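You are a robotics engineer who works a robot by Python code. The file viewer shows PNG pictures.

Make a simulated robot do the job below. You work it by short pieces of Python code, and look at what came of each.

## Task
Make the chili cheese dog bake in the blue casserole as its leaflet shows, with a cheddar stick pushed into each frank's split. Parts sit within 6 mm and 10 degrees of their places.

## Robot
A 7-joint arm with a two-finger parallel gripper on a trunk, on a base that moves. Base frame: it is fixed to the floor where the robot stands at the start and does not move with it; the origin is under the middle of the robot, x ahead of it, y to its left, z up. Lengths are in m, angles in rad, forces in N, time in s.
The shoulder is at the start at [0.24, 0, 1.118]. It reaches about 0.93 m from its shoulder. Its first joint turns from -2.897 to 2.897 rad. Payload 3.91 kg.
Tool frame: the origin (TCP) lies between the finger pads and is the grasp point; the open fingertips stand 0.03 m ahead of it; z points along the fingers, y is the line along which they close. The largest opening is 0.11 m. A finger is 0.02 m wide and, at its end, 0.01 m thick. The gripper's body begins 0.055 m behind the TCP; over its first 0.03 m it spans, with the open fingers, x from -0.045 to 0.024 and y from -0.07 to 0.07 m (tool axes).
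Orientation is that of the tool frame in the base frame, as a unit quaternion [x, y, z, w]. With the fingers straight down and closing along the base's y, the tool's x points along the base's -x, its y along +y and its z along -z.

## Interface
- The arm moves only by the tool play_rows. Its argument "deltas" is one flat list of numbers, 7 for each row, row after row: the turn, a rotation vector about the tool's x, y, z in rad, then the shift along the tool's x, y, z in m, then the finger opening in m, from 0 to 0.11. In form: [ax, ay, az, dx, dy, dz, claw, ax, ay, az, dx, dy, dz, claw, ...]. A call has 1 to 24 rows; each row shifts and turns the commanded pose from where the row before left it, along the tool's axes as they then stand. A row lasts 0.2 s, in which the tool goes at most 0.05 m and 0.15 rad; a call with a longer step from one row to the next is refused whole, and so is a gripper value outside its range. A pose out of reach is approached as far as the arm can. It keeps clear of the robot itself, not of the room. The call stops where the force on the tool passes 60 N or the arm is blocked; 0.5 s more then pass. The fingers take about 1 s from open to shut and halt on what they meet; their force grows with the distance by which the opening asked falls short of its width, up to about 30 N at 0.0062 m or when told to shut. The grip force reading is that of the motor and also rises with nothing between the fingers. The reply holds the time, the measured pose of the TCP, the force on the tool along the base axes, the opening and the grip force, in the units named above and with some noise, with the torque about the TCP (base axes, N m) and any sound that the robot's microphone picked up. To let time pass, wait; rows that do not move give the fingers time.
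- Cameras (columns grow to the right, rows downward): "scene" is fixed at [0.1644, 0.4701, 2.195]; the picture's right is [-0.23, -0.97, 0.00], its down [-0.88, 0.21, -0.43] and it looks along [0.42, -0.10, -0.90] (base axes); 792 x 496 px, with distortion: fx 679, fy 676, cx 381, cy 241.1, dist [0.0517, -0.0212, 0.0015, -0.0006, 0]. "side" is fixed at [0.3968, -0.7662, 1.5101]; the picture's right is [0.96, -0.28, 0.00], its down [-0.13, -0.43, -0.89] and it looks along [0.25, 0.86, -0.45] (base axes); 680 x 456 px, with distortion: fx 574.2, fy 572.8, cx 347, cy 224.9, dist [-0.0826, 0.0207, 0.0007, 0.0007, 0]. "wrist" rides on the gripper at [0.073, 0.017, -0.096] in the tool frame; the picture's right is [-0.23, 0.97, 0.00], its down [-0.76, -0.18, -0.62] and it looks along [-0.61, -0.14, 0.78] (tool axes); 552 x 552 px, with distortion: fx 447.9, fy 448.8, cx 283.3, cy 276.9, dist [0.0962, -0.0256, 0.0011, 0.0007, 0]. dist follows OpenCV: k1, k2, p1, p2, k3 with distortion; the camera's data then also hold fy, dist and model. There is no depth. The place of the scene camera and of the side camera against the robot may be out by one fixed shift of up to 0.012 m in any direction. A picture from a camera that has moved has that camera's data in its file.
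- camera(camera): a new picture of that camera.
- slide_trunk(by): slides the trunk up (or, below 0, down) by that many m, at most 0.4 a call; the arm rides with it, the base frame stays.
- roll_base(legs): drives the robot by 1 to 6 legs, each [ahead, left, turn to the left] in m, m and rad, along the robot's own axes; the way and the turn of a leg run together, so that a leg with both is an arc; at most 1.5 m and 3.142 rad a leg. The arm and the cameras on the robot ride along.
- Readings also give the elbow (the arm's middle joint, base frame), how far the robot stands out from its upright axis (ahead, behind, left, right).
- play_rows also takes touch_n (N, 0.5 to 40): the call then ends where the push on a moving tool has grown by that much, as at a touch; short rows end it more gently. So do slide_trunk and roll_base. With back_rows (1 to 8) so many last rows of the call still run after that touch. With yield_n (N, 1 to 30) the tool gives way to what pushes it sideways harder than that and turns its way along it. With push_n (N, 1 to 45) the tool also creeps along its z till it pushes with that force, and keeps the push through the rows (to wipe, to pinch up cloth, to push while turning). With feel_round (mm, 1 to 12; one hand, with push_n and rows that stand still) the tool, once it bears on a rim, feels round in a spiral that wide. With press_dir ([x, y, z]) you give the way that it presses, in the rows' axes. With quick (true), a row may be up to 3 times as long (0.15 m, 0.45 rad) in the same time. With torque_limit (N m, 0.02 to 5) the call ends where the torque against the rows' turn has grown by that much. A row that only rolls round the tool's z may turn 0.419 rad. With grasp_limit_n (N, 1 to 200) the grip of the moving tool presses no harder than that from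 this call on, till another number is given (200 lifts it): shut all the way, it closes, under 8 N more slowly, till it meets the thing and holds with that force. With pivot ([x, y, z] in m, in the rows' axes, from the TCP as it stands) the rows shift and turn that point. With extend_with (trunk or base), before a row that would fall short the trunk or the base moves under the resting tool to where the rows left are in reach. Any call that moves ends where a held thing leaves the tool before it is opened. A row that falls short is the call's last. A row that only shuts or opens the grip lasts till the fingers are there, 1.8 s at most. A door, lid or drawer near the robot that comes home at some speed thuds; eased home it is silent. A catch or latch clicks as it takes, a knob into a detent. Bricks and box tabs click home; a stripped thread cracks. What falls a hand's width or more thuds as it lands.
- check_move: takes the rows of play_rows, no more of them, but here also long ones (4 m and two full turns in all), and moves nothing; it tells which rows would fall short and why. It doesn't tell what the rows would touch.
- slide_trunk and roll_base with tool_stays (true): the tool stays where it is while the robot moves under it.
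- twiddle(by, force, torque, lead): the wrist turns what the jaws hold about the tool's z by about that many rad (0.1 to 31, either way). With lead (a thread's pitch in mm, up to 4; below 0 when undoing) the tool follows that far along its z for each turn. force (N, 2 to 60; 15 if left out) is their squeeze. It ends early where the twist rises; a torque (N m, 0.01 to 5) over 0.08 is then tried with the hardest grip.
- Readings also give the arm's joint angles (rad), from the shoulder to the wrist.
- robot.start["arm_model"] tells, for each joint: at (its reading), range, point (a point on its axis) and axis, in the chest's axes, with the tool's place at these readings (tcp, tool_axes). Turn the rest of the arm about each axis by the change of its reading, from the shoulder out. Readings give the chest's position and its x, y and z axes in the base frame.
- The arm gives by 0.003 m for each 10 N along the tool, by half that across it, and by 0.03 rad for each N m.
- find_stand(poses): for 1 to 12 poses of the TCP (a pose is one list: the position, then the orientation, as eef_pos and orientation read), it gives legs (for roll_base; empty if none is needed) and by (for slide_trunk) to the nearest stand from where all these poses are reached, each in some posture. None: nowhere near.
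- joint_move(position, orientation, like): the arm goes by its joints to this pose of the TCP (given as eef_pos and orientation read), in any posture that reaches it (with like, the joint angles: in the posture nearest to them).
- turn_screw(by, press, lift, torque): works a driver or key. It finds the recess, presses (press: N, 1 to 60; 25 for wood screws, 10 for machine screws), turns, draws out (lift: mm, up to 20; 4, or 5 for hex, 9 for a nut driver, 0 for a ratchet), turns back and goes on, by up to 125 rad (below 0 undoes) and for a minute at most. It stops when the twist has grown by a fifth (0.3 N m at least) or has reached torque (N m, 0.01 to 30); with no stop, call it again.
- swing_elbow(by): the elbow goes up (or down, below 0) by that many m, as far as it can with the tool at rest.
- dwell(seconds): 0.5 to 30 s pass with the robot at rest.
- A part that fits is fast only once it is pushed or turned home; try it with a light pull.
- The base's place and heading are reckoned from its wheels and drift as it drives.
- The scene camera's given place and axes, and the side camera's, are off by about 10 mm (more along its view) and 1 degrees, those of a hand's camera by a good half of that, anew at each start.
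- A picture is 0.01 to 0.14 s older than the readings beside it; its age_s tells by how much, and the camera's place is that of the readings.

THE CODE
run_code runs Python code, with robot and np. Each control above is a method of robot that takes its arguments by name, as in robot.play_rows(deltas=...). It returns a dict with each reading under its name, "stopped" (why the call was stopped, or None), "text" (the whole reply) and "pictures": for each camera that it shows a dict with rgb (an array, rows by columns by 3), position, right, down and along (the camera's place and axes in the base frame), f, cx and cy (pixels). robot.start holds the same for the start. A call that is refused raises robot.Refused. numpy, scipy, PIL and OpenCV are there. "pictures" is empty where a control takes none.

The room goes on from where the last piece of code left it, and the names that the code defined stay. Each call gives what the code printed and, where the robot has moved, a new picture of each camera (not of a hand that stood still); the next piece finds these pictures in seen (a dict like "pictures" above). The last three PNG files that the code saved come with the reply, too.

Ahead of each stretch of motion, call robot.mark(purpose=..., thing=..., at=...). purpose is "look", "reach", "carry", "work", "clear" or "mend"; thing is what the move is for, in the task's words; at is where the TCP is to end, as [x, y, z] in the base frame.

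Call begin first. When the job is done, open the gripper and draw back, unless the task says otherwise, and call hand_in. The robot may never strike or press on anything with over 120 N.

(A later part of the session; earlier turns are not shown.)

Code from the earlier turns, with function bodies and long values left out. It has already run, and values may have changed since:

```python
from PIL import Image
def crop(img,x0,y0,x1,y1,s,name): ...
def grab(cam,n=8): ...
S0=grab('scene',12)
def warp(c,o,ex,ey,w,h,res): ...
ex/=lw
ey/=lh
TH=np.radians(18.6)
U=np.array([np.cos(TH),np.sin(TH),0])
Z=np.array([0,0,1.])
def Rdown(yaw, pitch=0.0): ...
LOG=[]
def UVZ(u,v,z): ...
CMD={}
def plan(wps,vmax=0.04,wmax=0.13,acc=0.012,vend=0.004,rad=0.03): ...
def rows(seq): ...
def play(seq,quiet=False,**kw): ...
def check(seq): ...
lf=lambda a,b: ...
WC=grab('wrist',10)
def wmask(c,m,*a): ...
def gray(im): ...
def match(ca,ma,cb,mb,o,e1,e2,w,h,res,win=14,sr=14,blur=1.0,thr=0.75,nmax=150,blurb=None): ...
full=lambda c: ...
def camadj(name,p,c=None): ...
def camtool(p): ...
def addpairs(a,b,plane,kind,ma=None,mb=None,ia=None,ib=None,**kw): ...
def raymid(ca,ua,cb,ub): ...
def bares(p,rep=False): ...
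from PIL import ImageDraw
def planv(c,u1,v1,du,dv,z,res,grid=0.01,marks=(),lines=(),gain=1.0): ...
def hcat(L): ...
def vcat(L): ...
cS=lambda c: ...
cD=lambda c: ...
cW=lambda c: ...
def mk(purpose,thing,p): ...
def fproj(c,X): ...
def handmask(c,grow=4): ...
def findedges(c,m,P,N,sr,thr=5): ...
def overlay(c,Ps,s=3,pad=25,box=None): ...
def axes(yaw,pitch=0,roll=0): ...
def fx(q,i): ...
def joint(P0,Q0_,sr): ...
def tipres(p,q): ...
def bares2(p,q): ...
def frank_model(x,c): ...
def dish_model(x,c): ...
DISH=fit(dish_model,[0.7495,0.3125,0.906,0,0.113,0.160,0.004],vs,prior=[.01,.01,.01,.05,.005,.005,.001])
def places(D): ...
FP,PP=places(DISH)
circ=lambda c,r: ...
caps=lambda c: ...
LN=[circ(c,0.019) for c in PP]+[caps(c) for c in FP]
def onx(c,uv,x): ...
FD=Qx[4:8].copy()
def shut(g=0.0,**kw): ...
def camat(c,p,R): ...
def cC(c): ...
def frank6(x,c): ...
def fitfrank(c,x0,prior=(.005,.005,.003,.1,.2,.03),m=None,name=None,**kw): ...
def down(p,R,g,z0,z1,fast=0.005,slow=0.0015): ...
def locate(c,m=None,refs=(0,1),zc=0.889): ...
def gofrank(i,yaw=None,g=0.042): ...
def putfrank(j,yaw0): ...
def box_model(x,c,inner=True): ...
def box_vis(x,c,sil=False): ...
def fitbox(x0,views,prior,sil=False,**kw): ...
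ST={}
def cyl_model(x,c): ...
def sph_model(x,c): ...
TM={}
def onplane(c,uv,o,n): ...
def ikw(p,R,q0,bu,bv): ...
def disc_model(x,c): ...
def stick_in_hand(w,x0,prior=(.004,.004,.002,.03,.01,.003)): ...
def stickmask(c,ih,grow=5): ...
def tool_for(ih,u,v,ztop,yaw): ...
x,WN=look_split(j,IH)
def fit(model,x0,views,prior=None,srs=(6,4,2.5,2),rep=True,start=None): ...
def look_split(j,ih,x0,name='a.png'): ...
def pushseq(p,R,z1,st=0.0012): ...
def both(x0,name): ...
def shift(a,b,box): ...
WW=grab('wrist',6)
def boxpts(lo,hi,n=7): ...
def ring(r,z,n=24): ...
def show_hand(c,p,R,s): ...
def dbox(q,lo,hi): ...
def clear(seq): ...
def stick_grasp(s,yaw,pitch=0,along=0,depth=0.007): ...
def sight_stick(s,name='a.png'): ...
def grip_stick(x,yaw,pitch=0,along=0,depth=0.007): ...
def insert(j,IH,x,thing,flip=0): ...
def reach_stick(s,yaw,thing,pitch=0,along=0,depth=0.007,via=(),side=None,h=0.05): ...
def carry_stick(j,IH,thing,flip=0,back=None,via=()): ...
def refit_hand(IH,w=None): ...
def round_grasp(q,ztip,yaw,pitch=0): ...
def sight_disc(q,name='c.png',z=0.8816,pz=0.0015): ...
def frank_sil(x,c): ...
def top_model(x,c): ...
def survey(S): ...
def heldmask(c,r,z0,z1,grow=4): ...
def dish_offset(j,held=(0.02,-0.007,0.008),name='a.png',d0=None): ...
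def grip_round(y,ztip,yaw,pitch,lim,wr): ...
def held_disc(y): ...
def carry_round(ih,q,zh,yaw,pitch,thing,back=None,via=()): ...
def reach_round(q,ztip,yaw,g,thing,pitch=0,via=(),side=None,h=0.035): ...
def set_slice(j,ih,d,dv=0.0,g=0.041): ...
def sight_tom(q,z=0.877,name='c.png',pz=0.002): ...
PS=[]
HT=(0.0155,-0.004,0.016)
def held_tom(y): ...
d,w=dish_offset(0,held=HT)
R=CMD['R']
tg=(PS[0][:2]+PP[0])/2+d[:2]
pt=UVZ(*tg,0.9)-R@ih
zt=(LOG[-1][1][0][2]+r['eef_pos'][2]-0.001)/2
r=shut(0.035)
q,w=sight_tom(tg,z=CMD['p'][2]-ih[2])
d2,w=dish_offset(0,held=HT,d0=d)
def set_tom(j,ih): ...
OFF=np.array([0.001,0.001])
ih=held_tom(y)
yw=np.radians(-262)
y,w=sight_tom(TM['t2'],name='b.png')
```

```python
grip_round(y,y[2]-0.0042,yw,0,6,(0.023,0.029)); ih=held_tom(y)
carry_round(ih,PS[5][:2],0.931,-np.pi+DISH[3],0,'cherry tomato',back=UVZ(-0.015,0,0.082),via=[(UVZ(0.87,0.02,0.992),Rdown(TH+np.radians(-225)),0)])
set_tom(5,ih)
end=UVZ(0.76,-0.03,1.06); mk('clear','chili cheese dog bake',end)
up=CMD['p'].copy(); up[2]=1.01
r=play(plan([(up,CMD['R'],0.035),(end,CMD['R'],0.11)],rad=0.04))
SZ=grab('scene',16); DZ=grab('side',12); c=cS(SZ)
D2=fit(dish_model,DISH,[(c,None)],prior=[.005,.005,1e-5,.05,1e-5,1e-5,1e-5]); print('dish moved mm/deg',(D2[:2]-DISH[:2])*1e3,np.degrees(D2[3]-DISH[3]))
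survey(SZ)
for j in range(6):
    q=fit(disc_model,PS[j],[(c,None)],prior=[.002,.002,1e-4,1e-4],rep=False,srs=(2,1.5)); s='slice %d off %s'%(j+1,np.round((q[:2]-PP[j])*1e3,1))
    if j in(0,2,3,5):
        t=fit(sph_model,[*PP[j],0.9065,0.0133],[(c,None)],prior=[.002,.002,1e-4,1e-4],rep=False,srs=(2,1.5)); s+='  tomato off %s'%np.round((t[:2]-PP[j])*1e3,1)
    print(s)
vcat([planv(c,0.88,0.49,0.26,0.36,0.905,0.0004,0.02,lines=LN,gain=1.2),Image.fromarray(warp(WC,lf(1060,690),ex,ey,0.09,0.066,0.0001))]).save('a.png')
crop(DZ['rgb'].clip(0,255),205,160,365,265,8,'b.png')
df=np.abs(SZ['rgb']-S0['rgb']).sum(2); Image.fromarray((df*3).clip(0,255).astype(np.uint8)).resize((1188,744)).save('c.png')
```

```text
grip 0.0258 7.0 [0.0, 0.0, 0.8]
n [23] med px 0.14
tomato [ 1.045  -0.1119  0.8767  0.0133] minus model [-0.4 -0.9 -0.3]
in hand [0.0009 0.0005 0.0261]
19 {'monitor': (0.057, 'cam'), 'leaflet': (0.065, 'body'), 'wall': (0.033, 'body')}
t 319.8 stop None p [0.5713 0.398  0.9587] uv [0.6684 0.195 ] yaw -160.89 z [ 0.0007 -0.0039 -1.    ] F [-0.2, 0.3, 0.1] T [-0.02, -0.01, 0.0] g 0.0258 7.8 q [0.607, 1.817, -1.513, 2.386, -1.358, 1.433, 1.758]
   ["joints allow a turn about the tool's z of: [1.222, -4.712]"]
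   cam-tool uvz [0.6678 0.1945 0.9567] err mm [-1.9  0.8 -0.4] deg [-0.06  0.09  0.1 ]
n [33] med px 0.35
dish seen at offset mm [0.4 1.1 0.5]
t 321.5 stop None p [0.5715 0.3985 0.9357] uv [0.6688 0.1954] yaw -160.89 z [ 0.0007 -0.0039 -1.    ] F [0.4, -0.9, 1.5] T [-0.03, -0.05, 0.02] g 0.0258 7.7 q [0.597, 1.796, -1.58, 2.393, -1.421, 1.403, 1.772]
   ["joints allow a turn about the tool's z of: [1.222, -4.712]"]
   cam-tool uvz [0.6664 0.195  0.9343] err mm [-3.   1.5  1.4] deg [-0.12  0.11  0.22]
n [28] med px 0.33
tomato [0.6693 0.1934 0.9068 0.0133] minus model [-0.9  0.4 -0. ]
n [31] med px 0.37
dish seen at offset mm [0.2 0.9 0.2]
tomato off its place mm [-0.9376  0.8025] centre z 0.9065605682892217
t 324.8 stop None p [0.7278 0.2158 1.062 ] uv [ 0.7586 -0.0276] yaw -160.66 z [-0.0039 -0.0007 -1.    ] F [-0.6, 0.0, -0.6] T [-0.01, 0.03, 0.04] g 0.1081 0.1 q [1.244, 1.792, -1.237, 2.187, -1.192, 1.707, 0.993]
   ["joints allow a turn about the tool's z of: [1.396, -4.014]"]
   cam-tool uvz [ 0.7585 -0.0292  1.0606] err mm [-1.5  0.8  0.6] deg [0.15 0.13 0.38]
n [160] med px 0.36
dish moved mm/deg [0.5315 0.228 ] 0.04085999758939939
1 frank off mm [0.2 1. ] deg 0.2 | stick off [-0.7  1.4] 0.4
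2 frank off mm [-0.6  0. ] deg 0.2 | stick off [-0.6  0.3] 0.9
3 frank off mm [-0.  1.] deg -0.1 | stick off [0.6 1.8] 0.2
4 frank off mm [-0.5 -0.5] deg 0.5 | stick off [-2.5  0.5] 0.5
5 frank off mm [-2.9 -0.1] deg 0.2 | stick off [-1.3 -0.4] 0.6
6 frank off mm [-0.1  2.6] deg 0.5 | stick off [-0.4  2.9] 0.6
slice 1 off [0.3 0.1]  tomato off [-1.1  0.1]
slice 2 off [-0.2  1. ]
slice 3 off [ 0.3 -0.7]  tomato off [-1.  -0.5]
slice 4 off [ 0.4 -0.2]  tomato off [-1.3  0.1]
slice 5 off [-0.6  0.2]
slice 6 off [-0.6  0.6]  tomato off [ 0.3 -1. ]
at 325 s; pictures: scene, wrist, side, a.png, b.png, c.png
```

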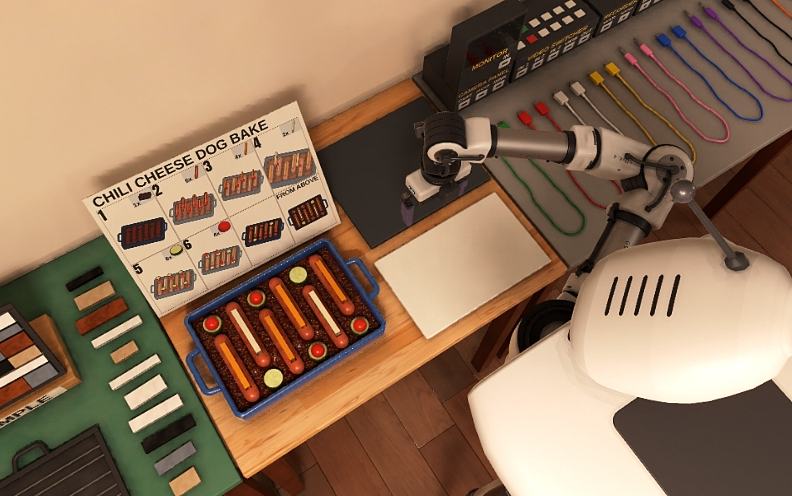

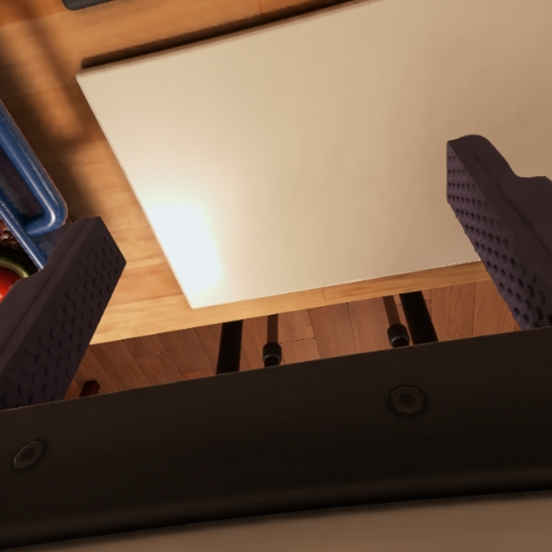

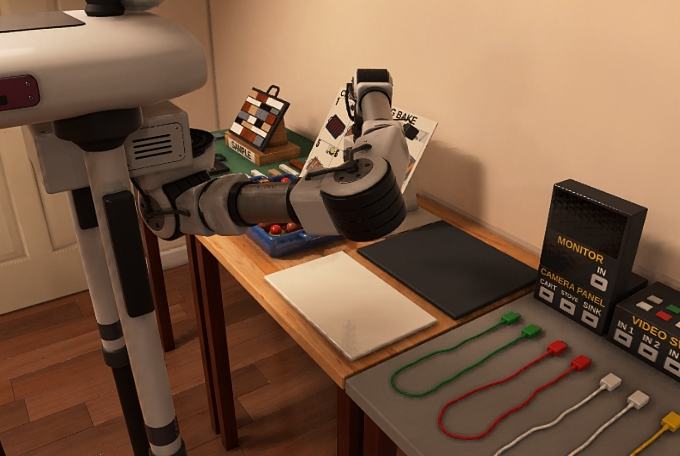

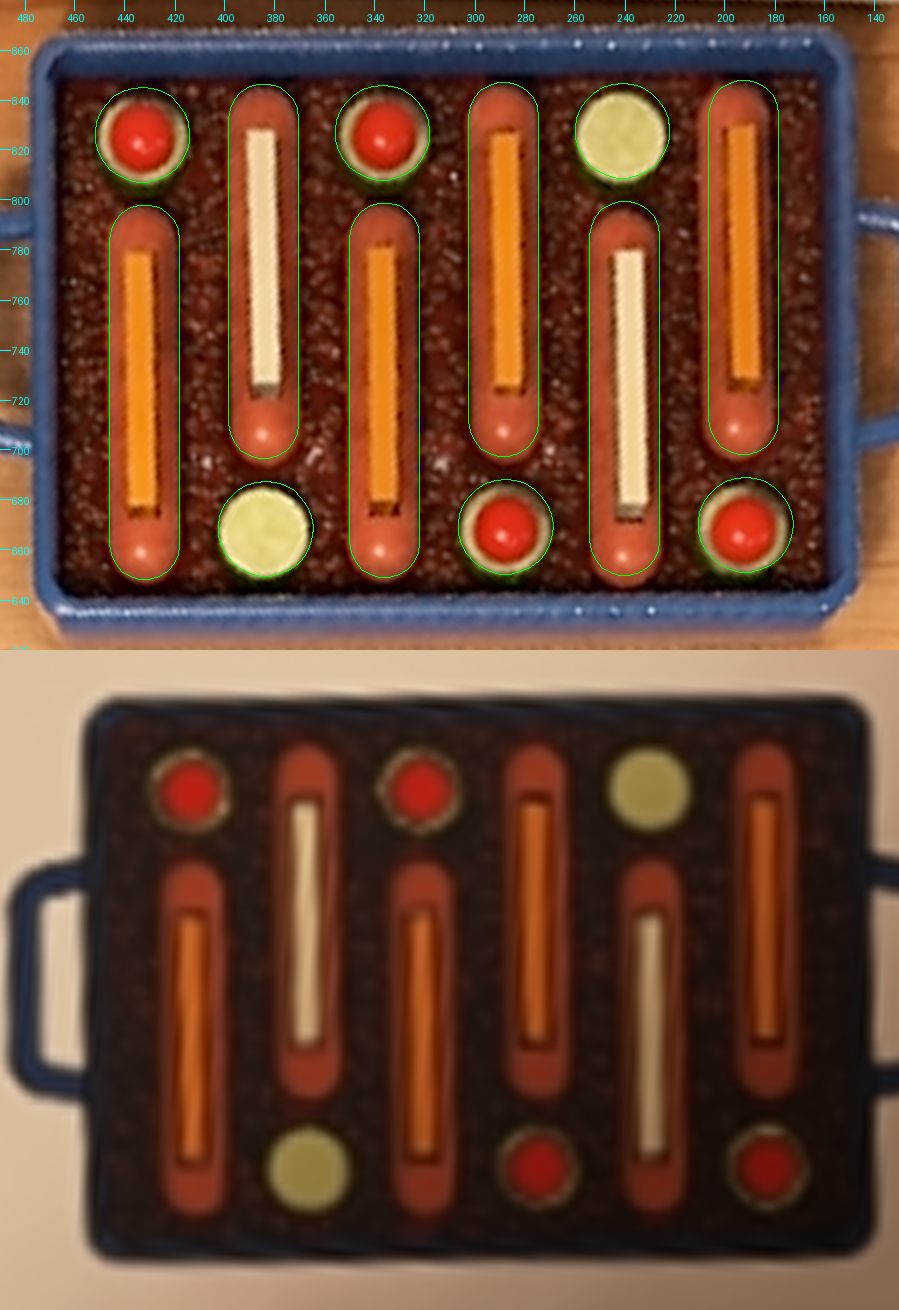

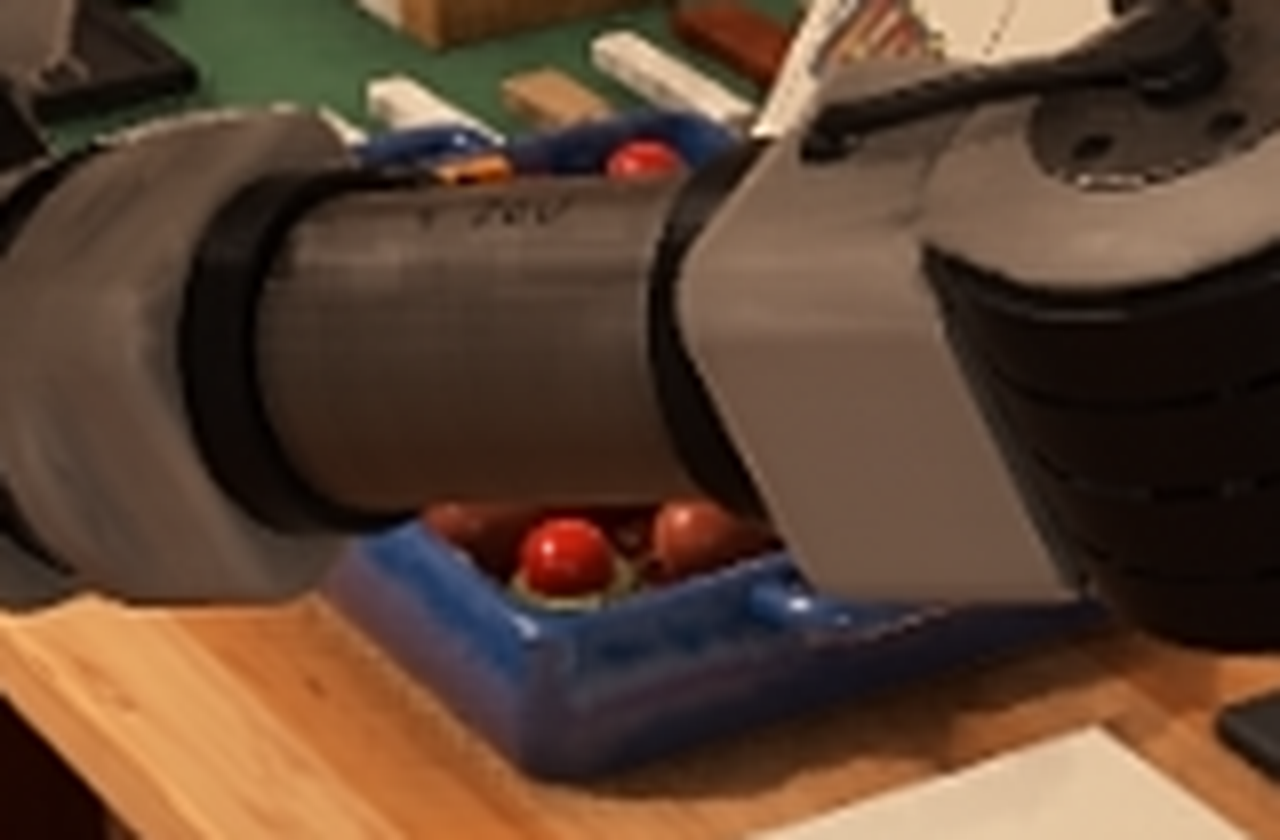

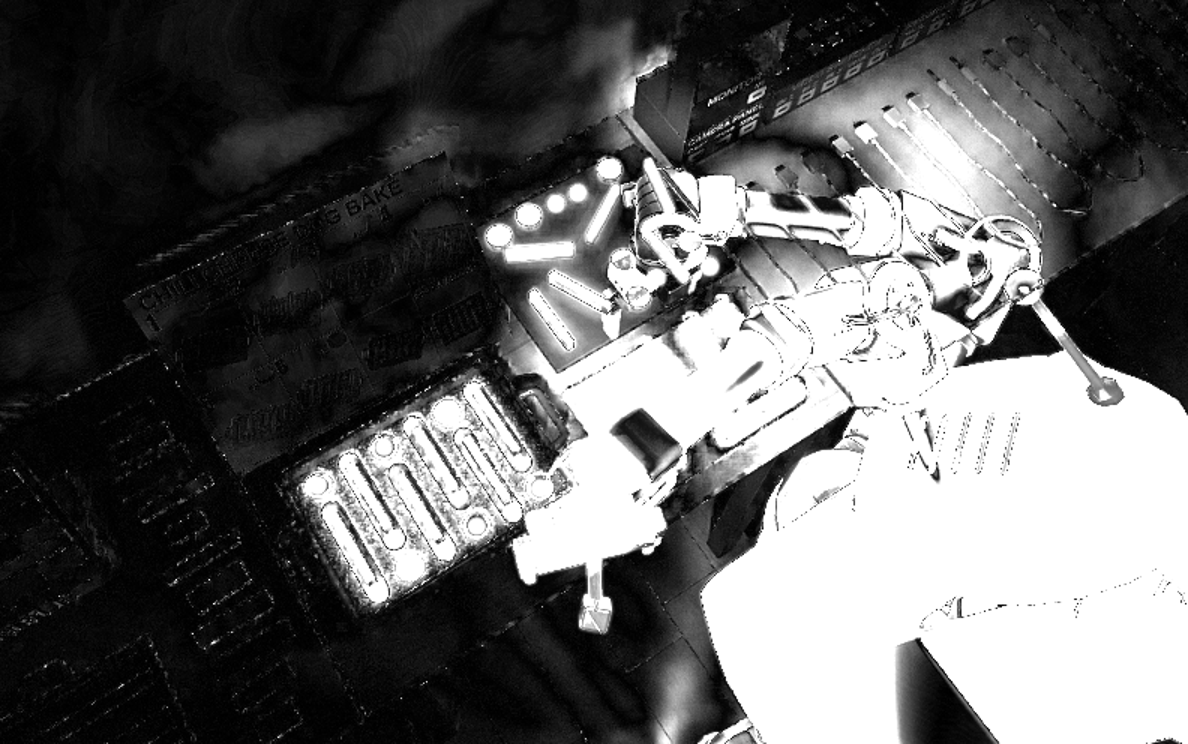

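```python
ims=[]
for w,p,R in [(WN,UVZ(0.7726,0.195,0.9709),Rdown(TH+0.0094)),(WW,np.r_[UVZ(0.7741,0.196,0.9452)],Rdown(TH+0.014))]:
    c=camat(w,p,R); x=fitfrank(c,[0.7228,0.2417,0.9018,0.0099,0,0],prior=(.004,.004,.002,.03,.002,.002),m=handmask(w)); print(x)
    A=axes(x[3]); o=UVZ(*x[:3])+A[:,0]*FD[2]
    im=warp(c,o+A[:,1]*0.012+Z*0.018,-A[:,1],-Z,0.024,0.028,0.00005); I=Image.fromarray((255*(im/255.)**0.7).astype(np.uint8)); d_=ImageDraw.Draw(I)
    for z in range(-8,17,2): yy=(0.018-z*1e-3)/0.00005; d_.line([(0,yy),(60,yy)],fill=(0,255,255)); d_.text((62,yy-5),str(z),fill=(0,255,255))
    ims.append(I)
hcat(ims).save('a.png')
for j in range(6):
    vs=[(cS(SZ),None),(cD(seenD),None)] if False else None
c=camat(WW,UVZ(0.7741,0.196,0.9452),Rdown(TH+0.014)); m=handmask(WW)
t=fit(top_model,[0.775,0.1957,0.9225,0.016],[(c,m)],prior=[.003,.003,.003,.02]); print('seated stick top',t)
print('stick on the board: top',ST['o3'][2],'height',[round(ST[k][8],4) for k in('w1','w2','o3','o4')])
```

```text
n [60] med px 0.22
[ 0.7222  0.2415  0.903   0.0103  0.0002 -0.0003]
n [60] med px 0.19
[ 0.7215  0.2414  0.9028  0.006   0.0001 -0.0003]
n [43] med px 0.11
seated stick top [0.7735 0.196  0.9241 0.016 ]
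stick on the board: top 0.890301128873459 height [np.float64(0.0199), np.float64(0.0207), np.float64(0.0202), np.float64(0.0204)]
at 325 s; pictures: a.png
```

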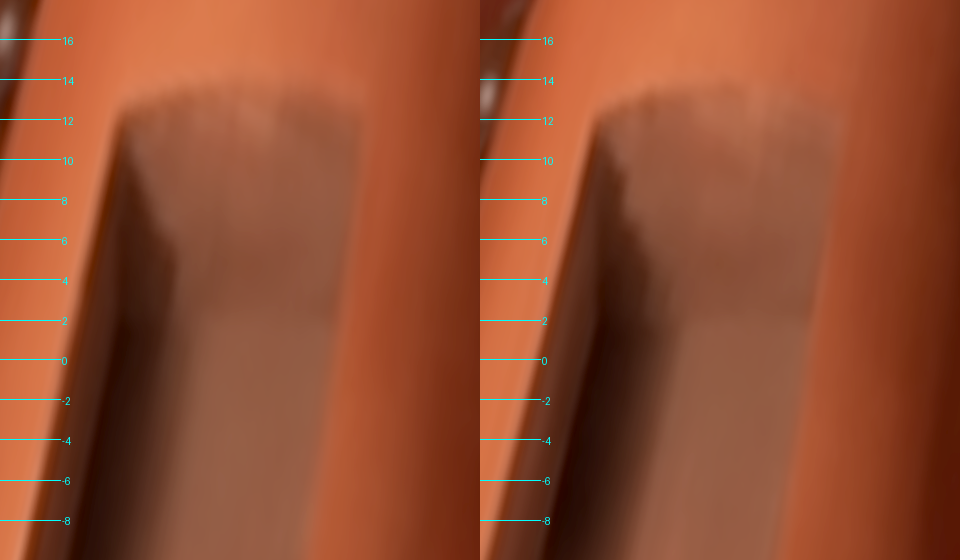

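Request:
hand_in()

```text
Handed in.
```

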